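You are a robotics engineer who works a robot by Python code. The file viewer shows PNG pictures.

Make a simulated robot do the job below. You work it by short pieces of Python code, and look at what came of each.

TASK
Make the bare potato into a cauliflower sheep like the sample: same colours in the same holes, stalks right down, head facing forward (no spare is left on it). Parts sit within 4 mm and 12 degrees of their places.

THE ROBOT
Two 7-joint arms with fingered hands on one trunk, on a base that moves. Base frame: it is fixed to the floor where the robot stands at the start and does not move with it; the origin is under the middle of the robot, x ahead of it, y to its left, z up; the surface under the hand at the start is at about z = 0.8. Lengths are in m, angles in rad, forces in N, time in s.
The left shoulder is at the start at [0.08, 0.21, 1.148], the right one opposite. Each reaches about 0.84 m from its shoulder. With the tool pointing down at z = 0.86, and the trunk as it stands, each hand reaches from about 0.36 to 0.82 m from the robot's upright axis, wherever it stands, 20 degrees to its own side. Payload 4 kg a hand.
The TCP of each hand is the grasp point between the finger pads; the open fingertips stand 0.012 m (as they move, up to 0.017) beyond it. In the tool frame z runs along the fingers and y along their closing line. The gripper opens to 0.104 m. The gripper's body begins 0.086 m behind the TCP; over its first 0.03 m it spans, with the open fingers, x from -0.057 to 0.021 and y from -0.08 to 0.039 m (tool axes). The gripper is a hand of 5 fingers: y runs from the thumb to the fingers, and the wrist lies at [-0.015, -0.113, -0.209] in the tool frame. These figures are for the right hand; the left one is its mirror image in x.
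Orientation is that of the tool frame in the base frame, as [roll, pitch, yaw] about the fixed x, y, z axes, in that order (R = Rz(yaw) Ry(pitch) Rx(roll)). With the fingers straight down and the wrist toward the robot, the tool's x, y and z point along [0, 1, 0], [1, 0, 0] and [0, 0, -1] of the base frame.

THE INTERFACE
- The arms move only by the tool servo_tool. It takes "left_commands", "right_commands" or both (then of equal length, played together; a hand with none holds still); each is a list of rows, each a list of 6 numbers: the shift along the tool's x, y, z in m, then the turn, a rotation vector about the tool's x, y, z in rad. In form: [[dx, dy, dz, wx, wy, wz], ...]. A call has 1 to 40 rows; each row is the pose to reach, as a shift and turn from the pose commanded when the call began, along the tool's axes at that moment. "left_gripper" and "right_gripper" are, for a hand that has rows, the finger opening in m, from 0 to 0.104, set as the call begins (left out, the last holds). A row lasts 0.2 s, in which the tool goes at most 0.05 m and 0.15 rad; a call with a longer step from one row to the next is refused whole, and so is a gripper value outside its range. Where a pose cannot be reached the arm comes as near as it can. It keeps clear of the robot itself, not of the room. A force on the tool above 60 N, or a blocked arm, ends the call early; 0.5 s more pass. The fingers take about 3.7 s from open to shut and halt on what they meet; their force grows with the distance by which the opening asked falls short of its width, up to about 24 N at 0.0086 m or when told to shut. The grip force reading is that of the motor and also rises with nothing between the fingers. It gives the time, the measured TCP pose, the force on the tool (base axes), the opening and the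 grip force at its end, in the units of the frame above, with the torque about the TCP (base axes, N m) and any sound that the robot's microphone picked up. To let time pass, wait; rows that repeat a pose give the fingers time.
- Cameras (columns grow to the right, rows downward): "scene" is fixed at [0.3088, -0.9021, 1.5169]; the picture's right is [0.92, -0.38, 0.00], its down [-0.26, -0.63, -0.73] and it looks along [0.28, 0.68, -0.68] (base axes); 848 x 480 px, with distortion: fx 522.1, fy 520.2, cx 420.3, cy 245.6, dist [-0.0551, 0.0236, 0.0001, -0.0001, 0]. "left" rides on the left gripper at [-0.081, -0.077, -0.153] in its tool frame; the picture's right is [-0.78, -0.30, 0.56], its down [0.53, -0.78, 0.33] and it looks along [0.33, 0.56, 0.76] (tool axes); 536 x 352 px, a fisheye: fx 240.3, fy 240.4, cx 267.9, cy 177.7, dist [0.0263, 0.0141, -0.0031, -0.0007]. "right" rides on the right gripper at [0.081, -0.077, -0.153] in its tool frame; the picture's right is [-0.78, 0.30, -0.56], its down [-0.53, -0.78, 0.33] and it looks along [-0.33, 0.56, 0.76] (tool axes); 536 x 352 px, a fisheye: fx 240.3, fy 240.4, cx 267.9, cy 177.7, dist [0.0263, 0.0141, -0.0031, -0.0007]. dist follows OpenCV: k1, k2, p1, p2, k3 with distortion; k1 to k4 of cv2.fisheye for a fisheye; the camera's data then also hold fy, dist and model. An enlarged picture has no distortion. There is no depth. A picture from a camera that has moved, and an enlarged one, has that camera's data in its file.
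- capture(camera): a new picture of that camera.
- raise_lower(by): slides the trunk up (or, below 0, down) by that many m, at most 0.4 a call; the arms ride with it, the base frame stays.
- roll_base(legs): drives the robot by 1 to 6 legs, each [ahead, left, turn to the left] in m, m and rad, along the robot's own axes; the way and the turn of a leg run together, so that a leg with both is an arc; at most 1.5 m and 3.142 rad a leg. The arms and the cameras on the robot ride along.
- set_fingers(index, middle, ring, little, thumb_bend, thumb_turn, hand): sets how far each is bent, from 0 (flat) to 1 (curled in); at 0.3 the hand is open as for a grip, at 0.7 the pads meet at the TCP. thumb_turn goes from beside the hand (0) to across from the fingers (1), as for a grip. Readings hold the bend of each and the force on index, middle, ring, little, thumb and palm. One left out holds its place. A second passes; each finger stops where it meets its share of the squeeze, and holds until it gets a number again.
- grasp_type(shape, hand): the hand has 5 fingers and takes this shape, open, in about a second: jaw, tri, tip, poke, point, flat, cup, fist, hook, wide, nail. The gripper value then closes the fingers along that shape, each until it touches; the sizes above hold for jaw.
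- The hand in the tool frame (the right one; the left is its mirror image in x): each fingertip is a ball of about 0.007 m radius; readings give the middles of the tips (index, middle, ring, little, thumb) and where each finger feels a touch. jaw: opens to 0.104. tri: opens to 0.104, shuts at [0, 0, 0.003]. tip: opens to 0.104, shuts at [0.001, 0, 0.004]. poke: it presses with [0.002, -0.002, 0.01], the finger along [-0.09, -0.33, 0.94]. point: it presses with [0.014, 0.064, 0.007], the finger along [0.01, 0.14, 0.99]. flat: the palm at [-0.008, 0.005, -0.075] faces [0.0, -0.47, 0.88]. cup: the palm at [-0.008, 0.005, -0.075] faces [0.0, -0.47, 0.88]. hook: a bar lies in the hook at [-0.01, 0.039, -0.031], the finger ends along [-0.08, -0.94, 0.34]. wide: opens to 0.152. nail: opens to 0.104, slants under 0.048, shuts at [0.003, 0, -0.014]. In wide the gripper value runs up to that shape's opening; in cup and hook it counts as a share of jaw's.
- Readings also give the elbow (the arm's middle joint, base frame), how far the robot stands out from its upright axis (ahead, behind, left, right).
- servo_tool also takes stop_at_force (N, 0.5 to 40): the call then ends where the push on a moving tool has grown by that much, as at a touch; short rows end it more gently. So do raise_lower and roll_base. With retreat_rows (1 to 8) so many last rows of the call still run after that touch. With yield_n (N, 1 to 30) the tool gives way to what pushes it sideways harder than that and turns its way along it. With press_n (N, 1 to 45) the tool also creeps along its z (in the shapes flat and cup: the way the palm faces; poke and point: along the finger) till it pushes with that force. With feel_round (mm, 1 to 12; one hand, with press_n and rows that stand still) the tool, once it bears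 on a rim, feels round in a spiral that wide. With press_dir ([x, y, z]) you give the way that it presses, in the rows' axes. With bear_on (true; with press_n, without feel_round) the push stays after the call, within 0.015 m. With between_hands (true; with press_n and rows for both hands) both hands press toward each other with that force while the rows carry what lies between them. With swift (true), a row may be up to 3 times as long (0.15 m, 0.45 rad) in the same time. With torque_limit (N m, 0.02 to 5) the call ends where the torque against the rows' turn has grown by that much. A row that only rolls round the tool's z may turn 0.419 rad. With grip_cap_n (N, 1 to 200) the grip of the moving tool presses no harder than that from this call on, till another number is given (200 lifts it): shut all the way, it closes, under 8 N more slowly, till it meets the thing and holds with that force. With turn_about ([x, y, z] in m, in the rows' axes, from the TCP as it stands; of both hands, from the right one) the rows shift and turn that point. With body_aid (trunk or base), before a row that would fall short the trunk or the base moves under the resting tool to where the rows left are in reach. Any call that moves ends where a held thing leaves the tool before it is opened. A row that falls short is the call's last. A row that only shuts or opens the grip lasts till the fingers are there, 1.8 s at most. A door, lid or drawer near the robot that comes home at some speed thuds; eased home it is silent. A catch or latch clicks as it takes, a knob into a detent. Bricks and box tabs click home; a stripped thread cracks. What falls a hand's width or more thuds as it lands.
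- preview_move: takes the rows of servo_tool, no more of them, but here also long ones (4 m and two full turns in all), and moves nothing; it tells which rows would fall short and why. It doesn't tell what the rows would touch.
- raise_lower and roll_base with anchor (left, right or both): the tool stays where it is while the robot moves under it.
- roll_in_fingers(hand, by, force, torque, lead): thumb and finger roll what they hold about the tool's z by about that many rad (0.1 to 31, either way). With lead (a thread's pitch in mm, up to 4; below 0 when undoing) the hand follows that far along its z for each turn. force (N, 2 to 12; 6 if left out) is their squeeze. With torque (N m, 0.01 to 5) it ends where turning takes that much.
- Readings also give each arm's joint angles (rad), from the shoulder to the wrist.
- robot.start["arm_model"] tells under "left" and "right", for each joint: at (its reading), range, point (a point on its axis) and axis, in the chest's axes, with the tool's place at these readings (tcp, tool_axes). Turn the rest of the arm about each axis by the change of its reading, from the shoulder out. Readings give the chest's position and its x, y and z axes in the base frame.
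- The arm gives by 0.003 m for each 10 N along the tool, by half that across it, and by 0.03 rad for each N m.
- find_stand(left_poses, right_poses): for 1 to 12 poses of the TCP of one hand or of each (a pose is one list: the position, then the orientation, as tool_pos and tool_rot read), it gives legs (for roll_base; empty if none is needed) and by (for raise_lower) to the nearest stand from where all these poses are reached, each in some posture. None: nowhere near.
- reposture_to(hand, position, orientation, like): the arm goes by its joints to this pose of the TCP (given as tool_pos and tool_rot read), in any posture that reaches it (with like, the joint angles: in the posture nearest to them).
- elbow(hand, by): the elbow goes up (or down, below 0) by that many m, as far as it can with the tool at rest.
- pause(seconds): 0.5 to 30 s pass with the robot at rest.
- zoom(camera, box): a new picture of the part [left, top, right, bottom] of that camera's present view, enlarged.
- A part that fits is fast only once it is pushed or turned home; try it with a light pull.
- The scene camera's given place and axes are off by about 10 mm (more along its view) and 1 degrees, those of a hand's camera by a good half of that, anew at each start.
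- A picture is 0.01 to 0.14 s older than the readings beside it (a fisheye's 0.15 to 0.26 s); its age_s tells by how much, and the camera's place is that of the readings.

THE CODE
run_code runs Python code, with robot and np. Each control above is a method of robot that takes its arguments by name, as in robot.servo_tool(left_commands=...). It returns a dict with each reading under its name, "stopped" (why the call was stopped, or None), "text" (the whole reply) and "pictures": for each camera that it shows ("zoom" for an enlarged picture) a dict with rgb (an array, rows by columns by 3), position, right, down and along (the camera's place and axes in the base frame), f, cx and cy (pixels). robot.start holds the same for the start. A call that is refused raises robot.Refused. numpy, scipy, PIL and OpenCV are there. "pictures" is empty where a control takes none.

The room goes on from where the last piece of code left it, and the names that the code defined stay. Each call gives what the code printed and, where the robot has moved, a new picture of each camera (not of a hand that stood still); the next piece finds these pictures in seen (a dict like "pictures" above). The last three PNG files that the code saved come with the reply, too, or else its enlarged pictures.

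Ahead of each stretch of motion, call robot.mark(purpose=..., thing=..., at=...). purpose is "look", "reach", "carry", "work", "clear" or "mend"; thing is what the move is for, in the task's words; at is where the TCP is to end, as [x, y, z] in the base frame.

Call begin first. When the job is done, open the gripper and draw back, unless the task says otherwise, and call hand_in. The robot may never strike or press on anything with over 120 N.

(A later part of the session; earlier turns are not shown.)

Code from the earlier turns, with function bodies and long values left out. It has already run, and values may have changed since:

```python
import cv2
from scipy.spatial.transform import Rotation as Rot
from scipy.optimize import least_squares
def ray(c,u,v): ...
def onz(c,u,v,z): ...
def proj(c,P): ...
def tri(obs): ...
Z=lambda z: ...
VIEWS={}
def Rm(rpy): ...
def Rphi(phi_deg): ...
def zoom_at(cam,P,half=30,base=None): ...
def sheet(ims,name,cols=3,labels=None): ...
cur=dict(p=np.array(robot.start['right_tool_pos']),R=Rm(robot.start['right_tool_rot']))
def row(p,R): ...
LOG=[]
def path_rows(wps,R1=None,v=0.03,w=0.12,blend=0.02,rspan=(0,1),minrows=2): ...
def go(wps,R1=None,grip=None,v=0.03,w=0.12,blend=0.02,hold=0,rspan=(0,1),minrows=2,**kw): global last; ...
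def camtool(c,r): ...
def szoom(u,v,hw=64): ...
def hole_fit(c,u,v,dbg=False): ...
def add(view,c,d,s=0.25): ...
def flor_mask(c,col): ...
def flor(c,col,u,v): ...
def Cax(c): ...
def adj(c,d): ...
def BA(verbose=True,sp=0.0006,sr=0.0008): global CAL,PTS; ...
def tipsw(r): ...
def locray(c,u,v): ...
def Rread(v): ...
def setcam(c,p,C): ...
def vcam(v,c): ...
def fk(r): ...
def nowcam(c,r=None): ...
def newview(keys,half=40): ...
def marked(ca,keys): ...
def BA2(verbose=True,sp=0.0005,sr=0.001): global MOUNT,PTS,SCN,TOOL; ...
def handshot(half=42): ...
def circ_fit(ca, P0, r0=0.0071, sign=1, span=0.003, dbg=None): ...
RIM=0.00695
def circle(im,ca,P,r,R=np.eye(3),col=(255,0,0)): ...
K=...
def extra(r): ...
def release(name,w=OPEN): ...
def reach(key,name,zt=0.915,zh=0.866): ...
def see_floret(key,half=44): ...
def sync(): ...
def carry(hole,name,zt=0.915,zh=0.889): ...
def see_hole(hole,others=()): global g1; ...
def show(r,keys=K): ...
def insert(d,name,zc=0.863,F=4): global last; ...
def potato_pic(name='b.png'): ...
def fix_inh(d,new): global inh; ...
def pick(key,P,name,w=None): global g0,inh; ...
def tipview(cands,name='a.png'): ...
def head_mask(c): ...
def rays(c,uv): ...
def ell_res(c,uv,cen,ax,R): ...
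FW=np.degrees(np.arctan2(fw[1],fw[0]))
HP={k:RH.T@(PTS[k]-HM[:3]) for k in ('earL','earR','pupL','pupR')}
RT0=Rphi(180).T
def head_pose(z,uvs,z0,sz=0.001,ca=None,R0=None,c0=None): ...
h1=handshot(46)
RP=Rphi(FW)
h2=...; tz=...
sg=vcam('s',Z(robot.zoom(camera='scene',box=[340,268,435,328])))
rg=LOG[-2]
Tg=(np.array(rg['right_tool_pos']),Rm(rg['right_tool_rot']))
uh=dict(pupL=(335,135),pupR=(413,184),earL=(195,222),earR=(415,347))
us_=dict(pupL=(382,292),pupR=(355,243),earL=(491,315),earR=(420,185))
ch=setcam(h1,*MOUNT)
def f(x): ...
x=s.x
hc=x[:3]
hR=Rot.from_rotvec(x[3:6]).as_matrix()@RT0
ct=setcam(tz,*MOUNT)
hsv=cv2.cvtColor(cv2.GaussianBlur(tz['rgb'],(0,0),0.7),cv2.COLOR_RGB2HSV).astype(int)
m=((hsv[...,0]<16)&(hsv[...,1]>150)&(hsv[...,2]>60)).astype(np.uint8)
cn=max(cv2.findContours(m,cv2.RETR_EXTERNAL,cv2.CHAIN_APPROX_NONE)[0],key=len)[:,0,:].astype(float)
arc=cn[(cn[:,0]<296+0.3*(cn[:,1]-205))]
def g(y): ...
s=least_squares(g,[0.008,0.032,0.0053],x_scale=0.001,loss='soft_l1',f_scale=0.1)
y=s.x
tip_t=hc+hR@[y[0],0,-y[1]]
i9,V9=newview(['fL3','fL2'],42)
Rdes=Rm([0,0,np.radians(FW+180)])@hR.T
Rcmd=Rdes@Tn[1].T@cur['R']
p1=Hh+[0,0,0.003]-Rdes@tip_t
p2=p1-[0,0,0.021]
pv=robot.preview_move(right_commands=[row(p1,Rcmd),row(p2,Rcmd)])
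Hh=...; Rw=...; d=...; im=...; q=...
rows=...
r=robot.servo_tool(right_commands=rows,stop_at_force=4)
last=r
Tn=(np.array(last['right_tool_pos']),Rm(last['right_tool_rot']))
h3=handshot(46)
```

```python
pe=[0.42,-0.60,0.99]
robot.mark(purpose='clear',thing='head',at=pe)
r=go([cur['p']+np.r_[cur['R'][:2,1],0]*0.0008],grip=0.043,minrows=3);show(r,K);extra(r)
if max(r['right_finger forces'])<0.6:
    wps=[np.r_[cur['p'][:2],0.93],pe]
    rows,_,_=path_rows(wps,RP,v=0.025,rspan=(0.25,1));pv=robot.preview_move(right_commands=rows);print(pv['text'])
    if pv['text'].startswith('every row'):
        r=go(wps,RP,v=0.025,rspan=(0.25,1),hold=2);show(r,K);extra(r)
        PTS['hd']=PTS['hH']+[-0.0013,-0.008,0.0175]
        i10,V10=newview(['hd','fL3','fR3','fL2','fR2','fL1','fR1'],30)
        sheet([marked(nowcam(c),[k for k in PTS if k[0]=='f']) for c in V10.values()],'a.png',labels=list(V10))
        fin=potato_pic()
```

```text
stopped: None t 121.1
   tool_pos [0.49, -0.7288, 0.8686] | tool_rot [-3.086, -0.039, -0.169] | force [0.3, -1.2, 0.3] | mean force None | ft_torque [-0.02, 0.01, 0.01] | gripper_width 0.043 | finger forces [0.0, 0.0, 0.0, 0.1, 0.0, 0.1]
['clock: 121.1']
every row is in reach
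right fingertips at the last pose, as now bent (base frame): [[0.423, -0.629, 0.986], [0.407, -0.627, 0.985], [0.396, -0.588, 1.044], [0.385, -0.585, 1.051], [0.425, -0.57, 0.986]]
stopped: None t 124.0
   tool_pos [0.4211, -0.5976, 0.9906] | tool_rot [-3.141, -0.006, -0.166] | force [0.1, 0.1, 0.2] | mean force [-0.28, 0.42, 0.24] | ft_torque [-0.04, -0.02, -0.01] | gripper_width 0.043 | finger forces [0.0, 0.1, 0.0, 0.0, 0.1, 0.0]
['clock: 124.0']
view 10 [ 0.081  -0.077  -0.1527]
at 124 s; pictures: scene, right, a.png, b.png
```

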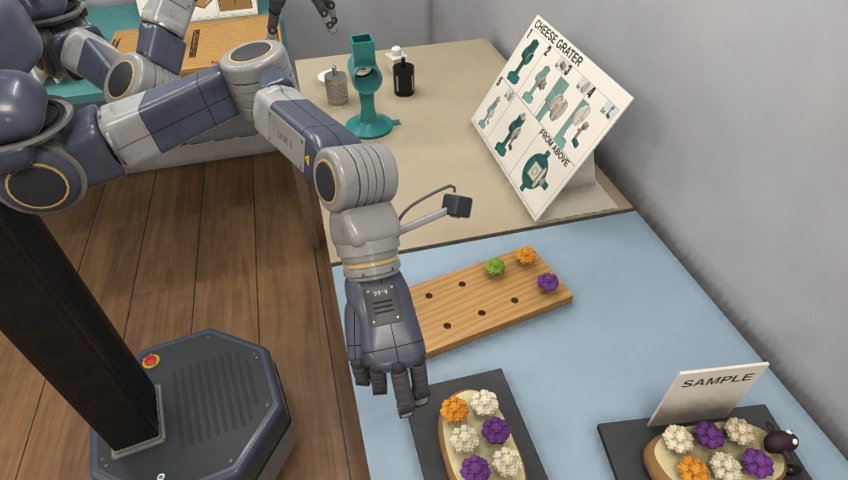

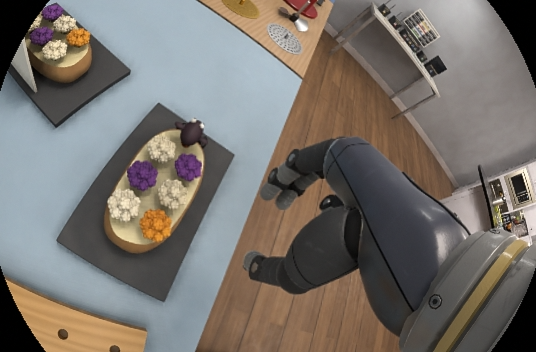

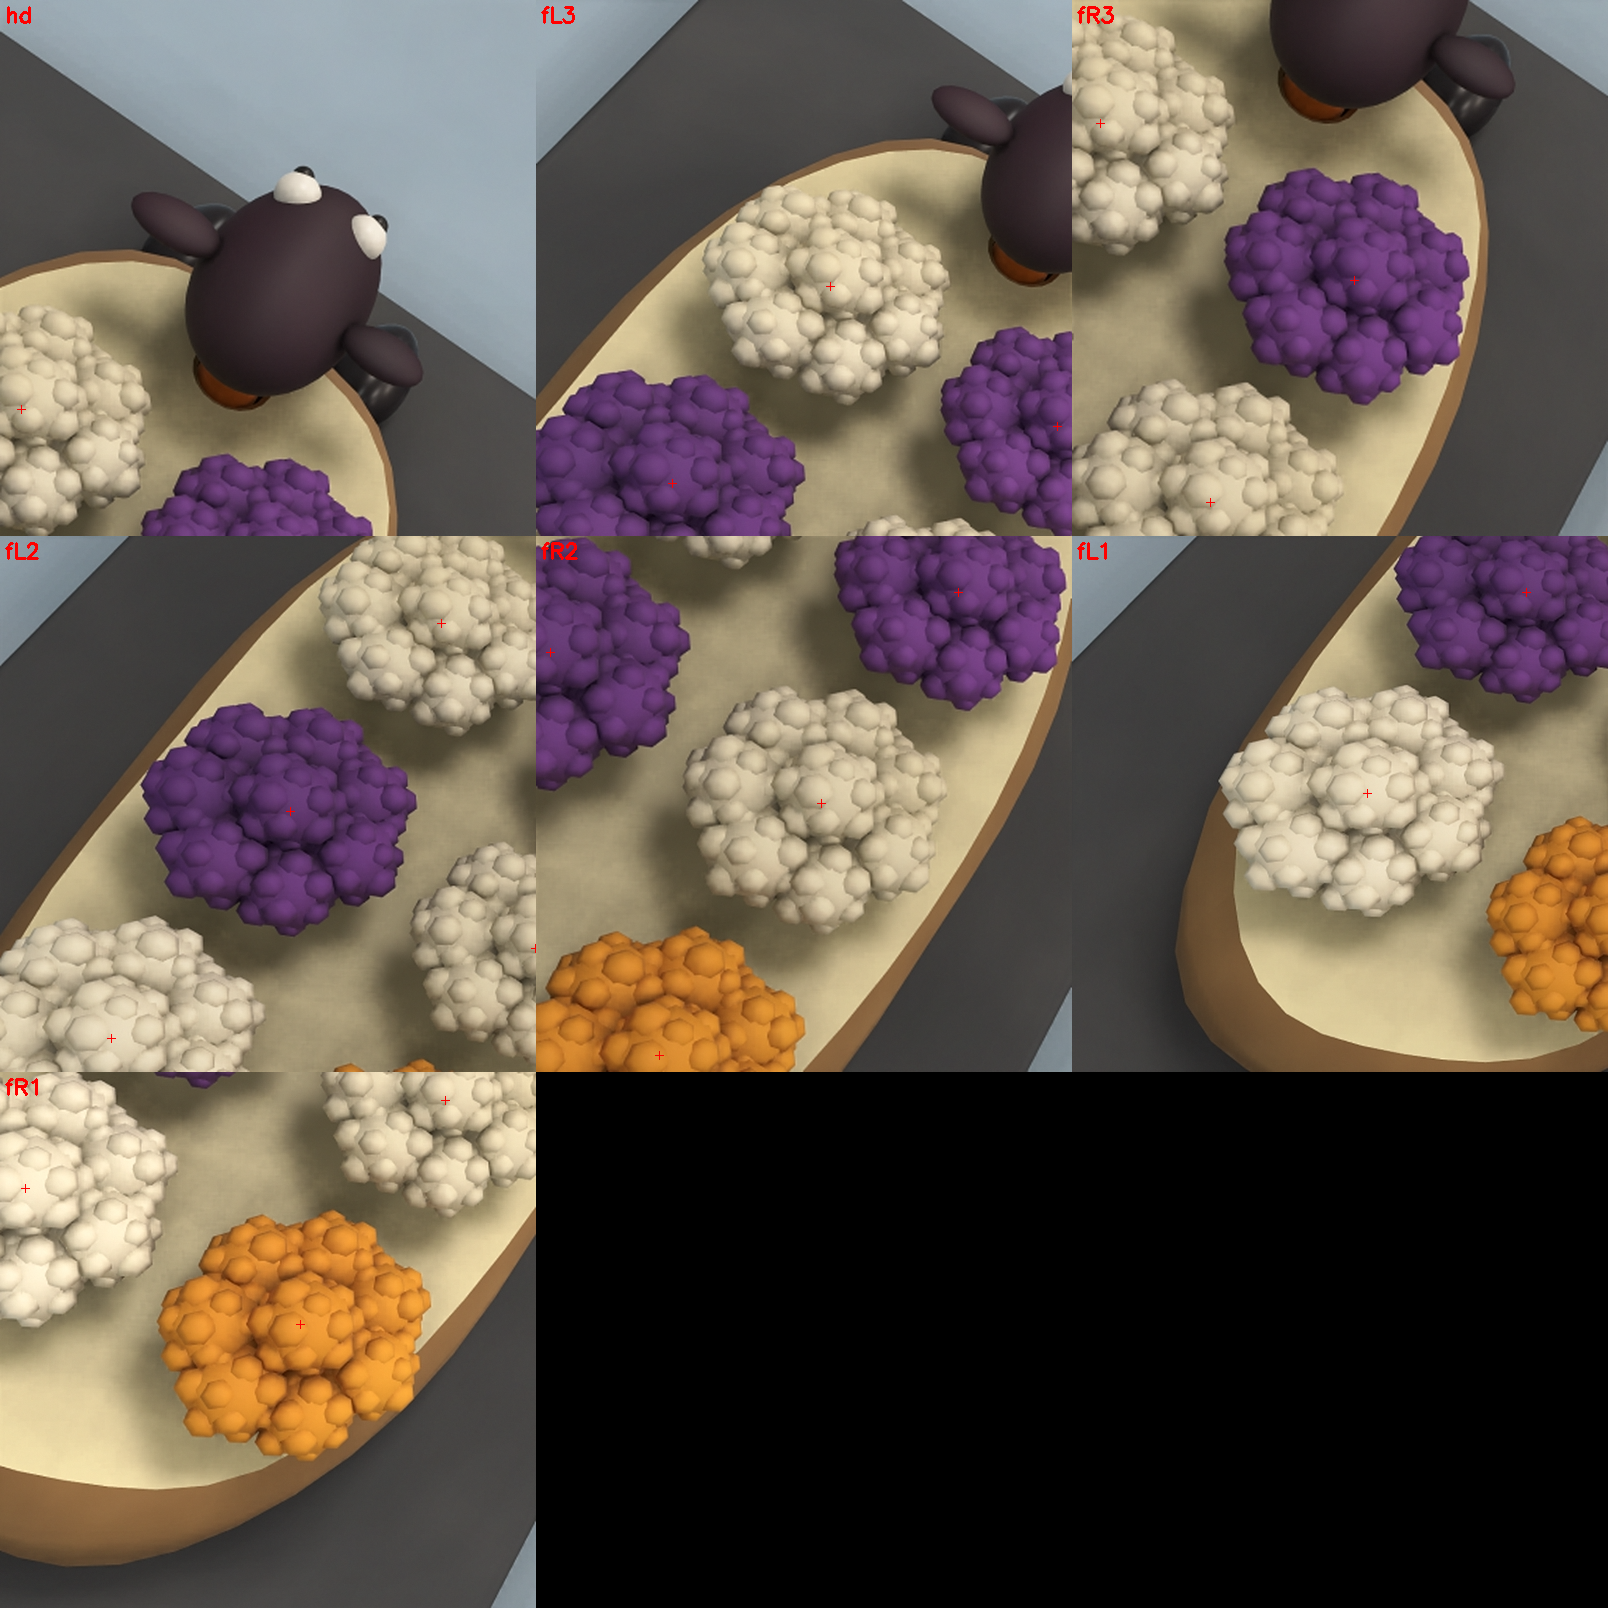

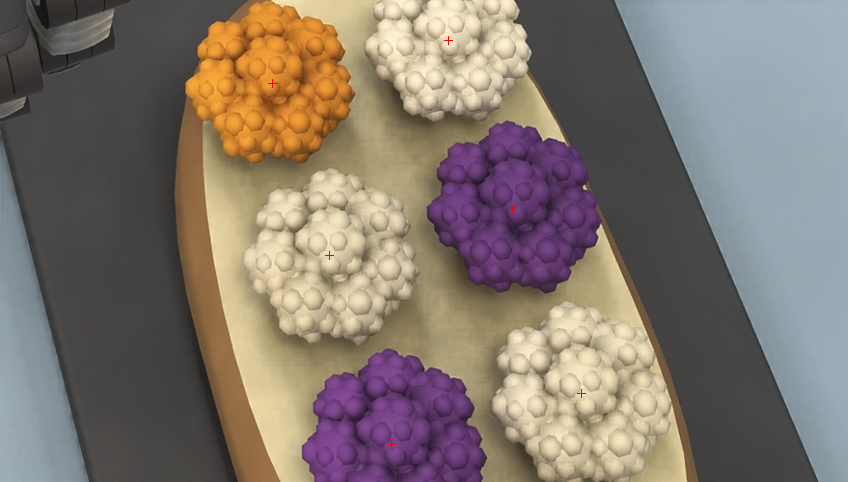

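```python
b=VIEWS[i10]['full']
finA=szoom(475,410,72)
# tie this view to the board holes, board corner and slate corners
PTS['bW1']=np.r_[PTS['W1'][:2],0.82]
zc_=zoom_at('right',PTS['c1'],16,nowcam(b))
cols=dict(R1='O',L1='W',R2='W',L2='P',R3='P',L3='W')
def rect(ca,P,z,half=0.026,n=416):
    t=np.linspace(-half,half,n);X,Y=np.meshgrid(P[0]+t,P[1]-t);q=(np.dstack([X,Y,0*X+z])-ca['position'])@Cax(ca)
    im=cv2.remap(ca['rgb'],(ca['cx']+ca['f']*q[...,0]/q[...,2]).astype(np.float32),(ca['cy']+ca['f']*q[...,1]/q[...,2]).astype(np.float32),cv2.INTER_CUBIC)
    cv2.circle(im,(n//2,n//2),int(0.0198/half*n/2),(255,0,0),1);cv2.drawMarker(im,(n//2,n//2),(255,0,0),cv2.MARKER_CROSS,9,1);return im
ims=[]
for k in cols:
    ims+= [rect(vcam('s',finA if k[1]=='1' else fin),PTS['h'+k],0.8637),rect(nowcam(V10['f'+k]),PTS['h'+k],0.8637)]
sheet(ims,'a.png',cols=4,labels=[k+s for k in cols for s in (' scene',' hand')])
for k in ('R1','L2'):
    c1=vcam('s',finA);c2=nowcam(V10['f'+k]);P,e=tri([(c,*flor(c,cols[k],*proj(c,PTS['f'+k]))[0]) for c in (c1,c2)]);print(k,P-PTS['h'+k],e)
R0=Rm([0,0,np.radians(FW+180)])
c_,R_,im=head_pose(V10['hd'],dict(earL=(176,224),earR=(383,355),pupL=(303,177),pupR=(378,224)),0.8655,sz=0.0001,ca=nowcam(V10['hd']),R0=R0,c0=PTS['hd'])
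print('head vs place',c_-PTS['hd'],'facing',np.degrees(np.arctan2(-R_[1,0],-R_[0,0])),'potato',FW)
sheet([im,marked(nowcam(zc_),['c1']),Z(robot.zoom(camera='right',box=[85,105,235,260]))],'b.png')
```

```text
R1 [0.0001 0.0012 0.0125] [0.00011202669372743907, 0.00011202669372744471]
L2 [0.0013 0.0006 0.013 ] [4.45871166150889e-05, 4.458711661494198e-05]
head at [ 0.4916 -0.7298  0.8655] rot deg [-1.0311  1.501   1.213 ] feat res [-1.9243  3.1355 -3.3533  3.9409 -0.1508 -1.0045 -0.0071  1.4011]
head vs place [ 0.0005 -0.0004 -0.0004] facing -98.07371981742894 potato -99.30124581277492
at 124 s; pictures: a.png, b.png
```

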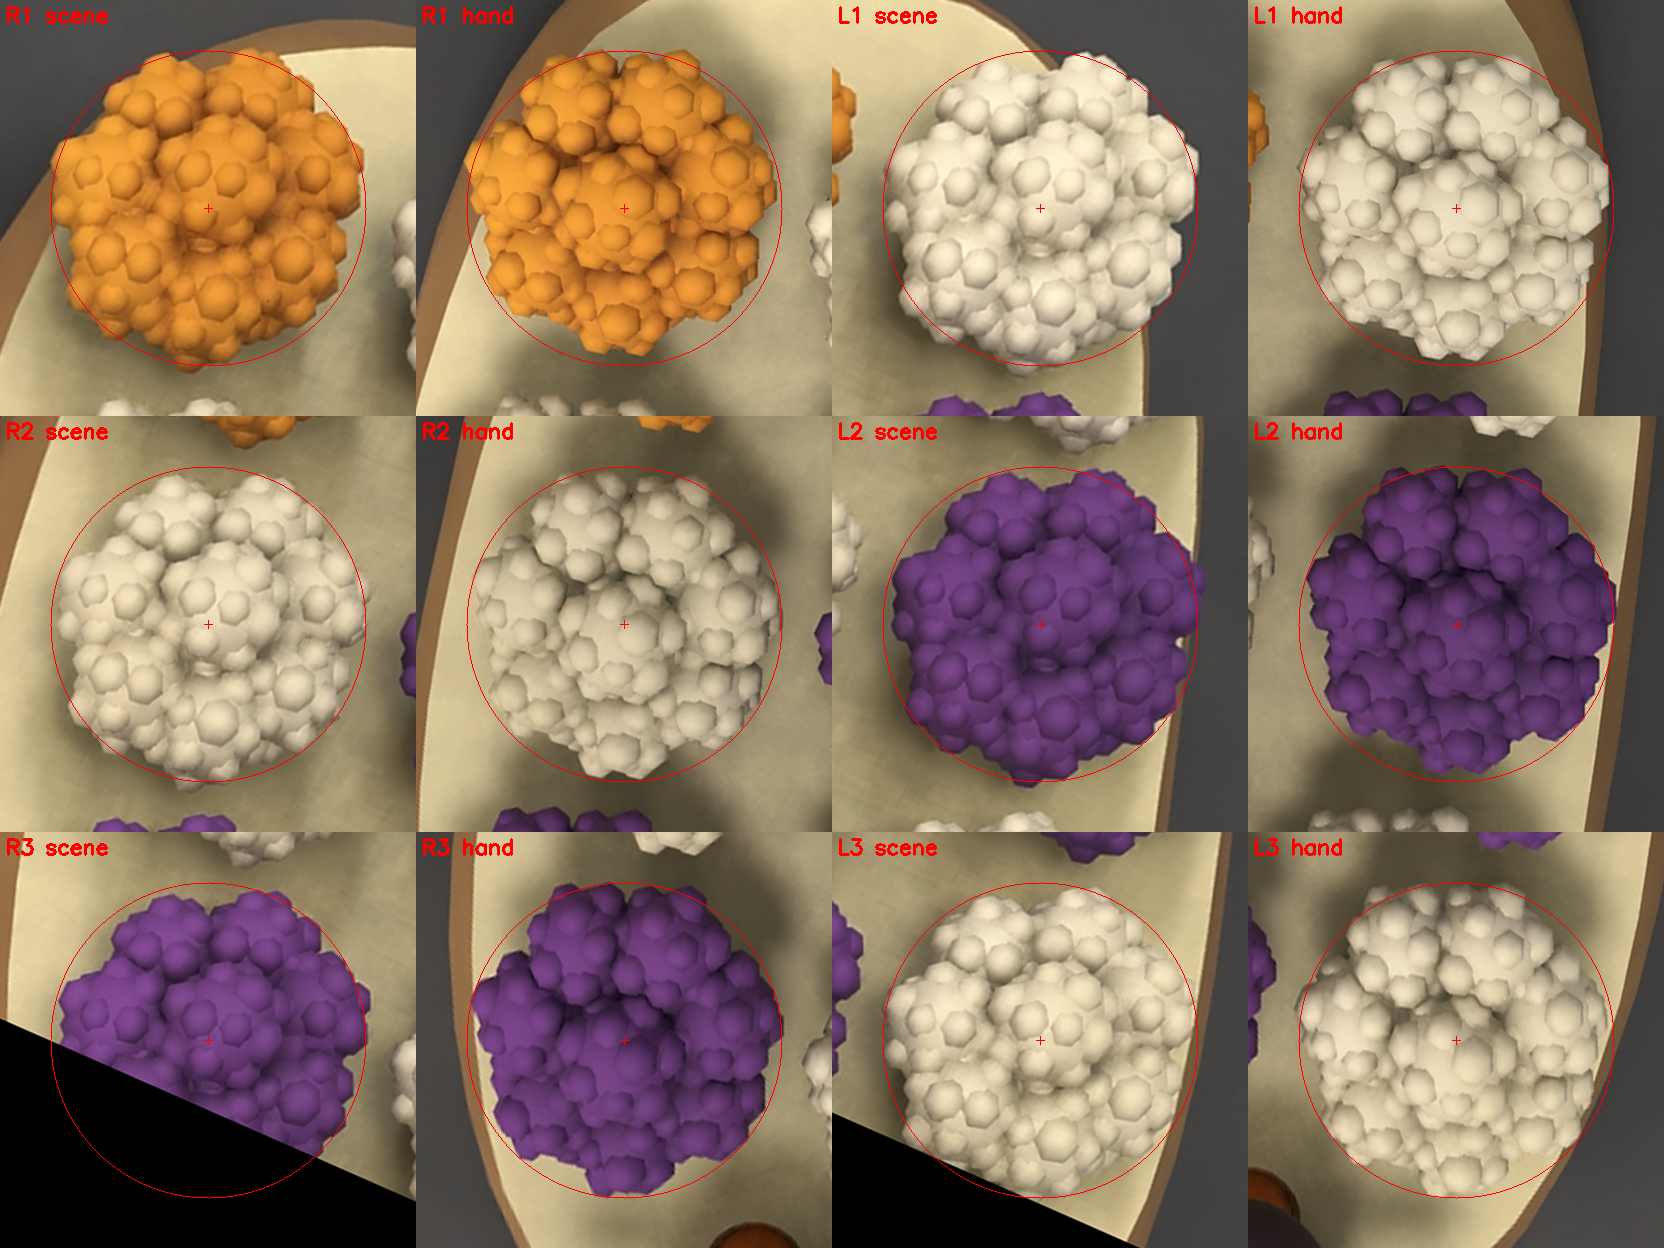

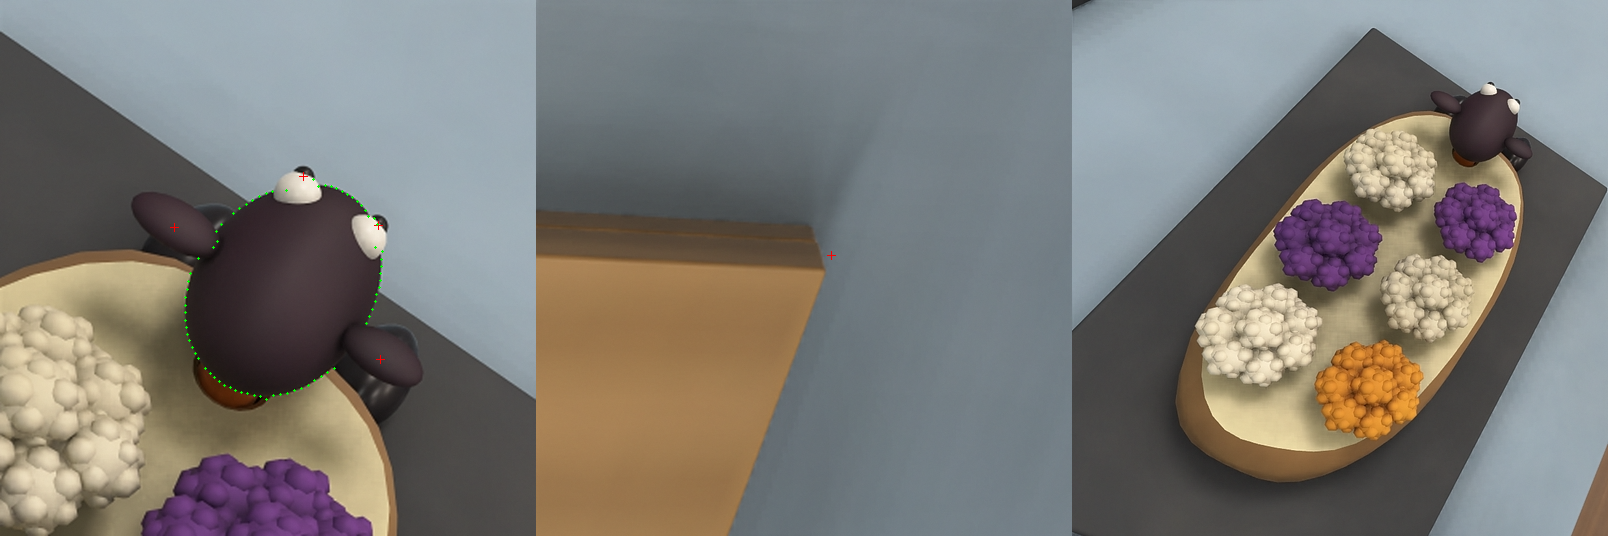

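```python
sync();pe=[0.385,-0.59,0.995]
rows,_,_=path_rows([pe],v=0.007);pv=robot.preview_move(right_commands=rows);print(pv['text'])
if pv['text'].startswith('every row'):
    robot.mark(purpose='clear',thing='cauliflower sheep',at=pe)
    r=go([pe],grip=0.104,v=0.007,hold=1);show(r,K+('right_elbow',));extra(r)
potato_pic()
print([l for x in LOG for l in x['text'].split('\n') if 'sound' in l or 'thud' in l or 'click' in l])
```

```text
every row is in reach
right fingertips at the last pose, as now bent (base frame): [[0.387, -0.621, 0.99], [0.371, -0.619, 0.99], [0.36, -0.581, 1.049], [0.348, -0.578, 1.056], [0.389, -0.562, 0.991]]
stopped: None t 125.8
   tool_pos [0.3831, -0.591, 0.9931] | tool_rot [-3.141, -0.006, -0.166] | force [0.4, -1.1, -0.4] | mean force None | ft_torque [0.02, 0.03, -0.04] | gripper_width 0.1015 | finger forces [0.1, 0.0, 0.0, 0.1, 0.1, 0.0] | elbow [0.3729, -0.1741, 1.1965]
['clock: 125.8']
[]
at 126 s; pictures: scene, right, b.png
```

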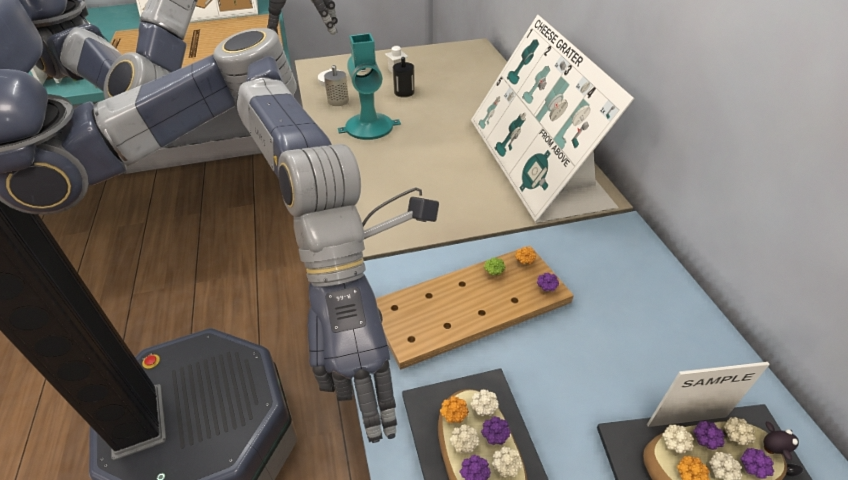

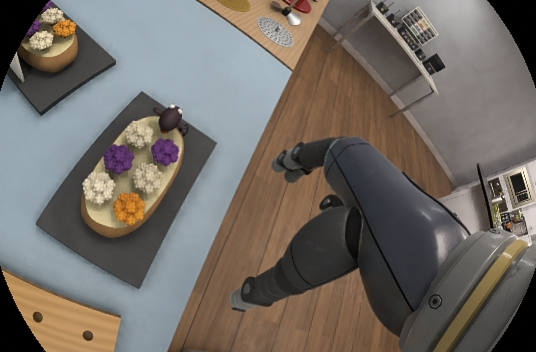

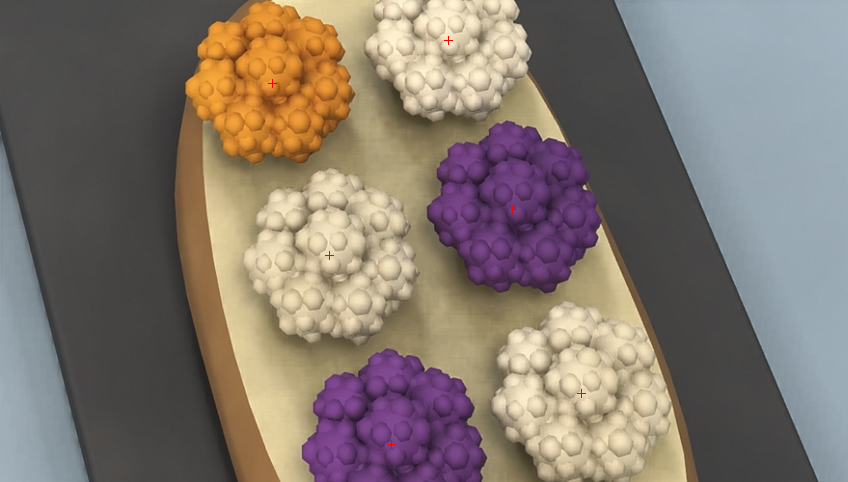

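Request:
hand_in()

```text
Handed in.
```

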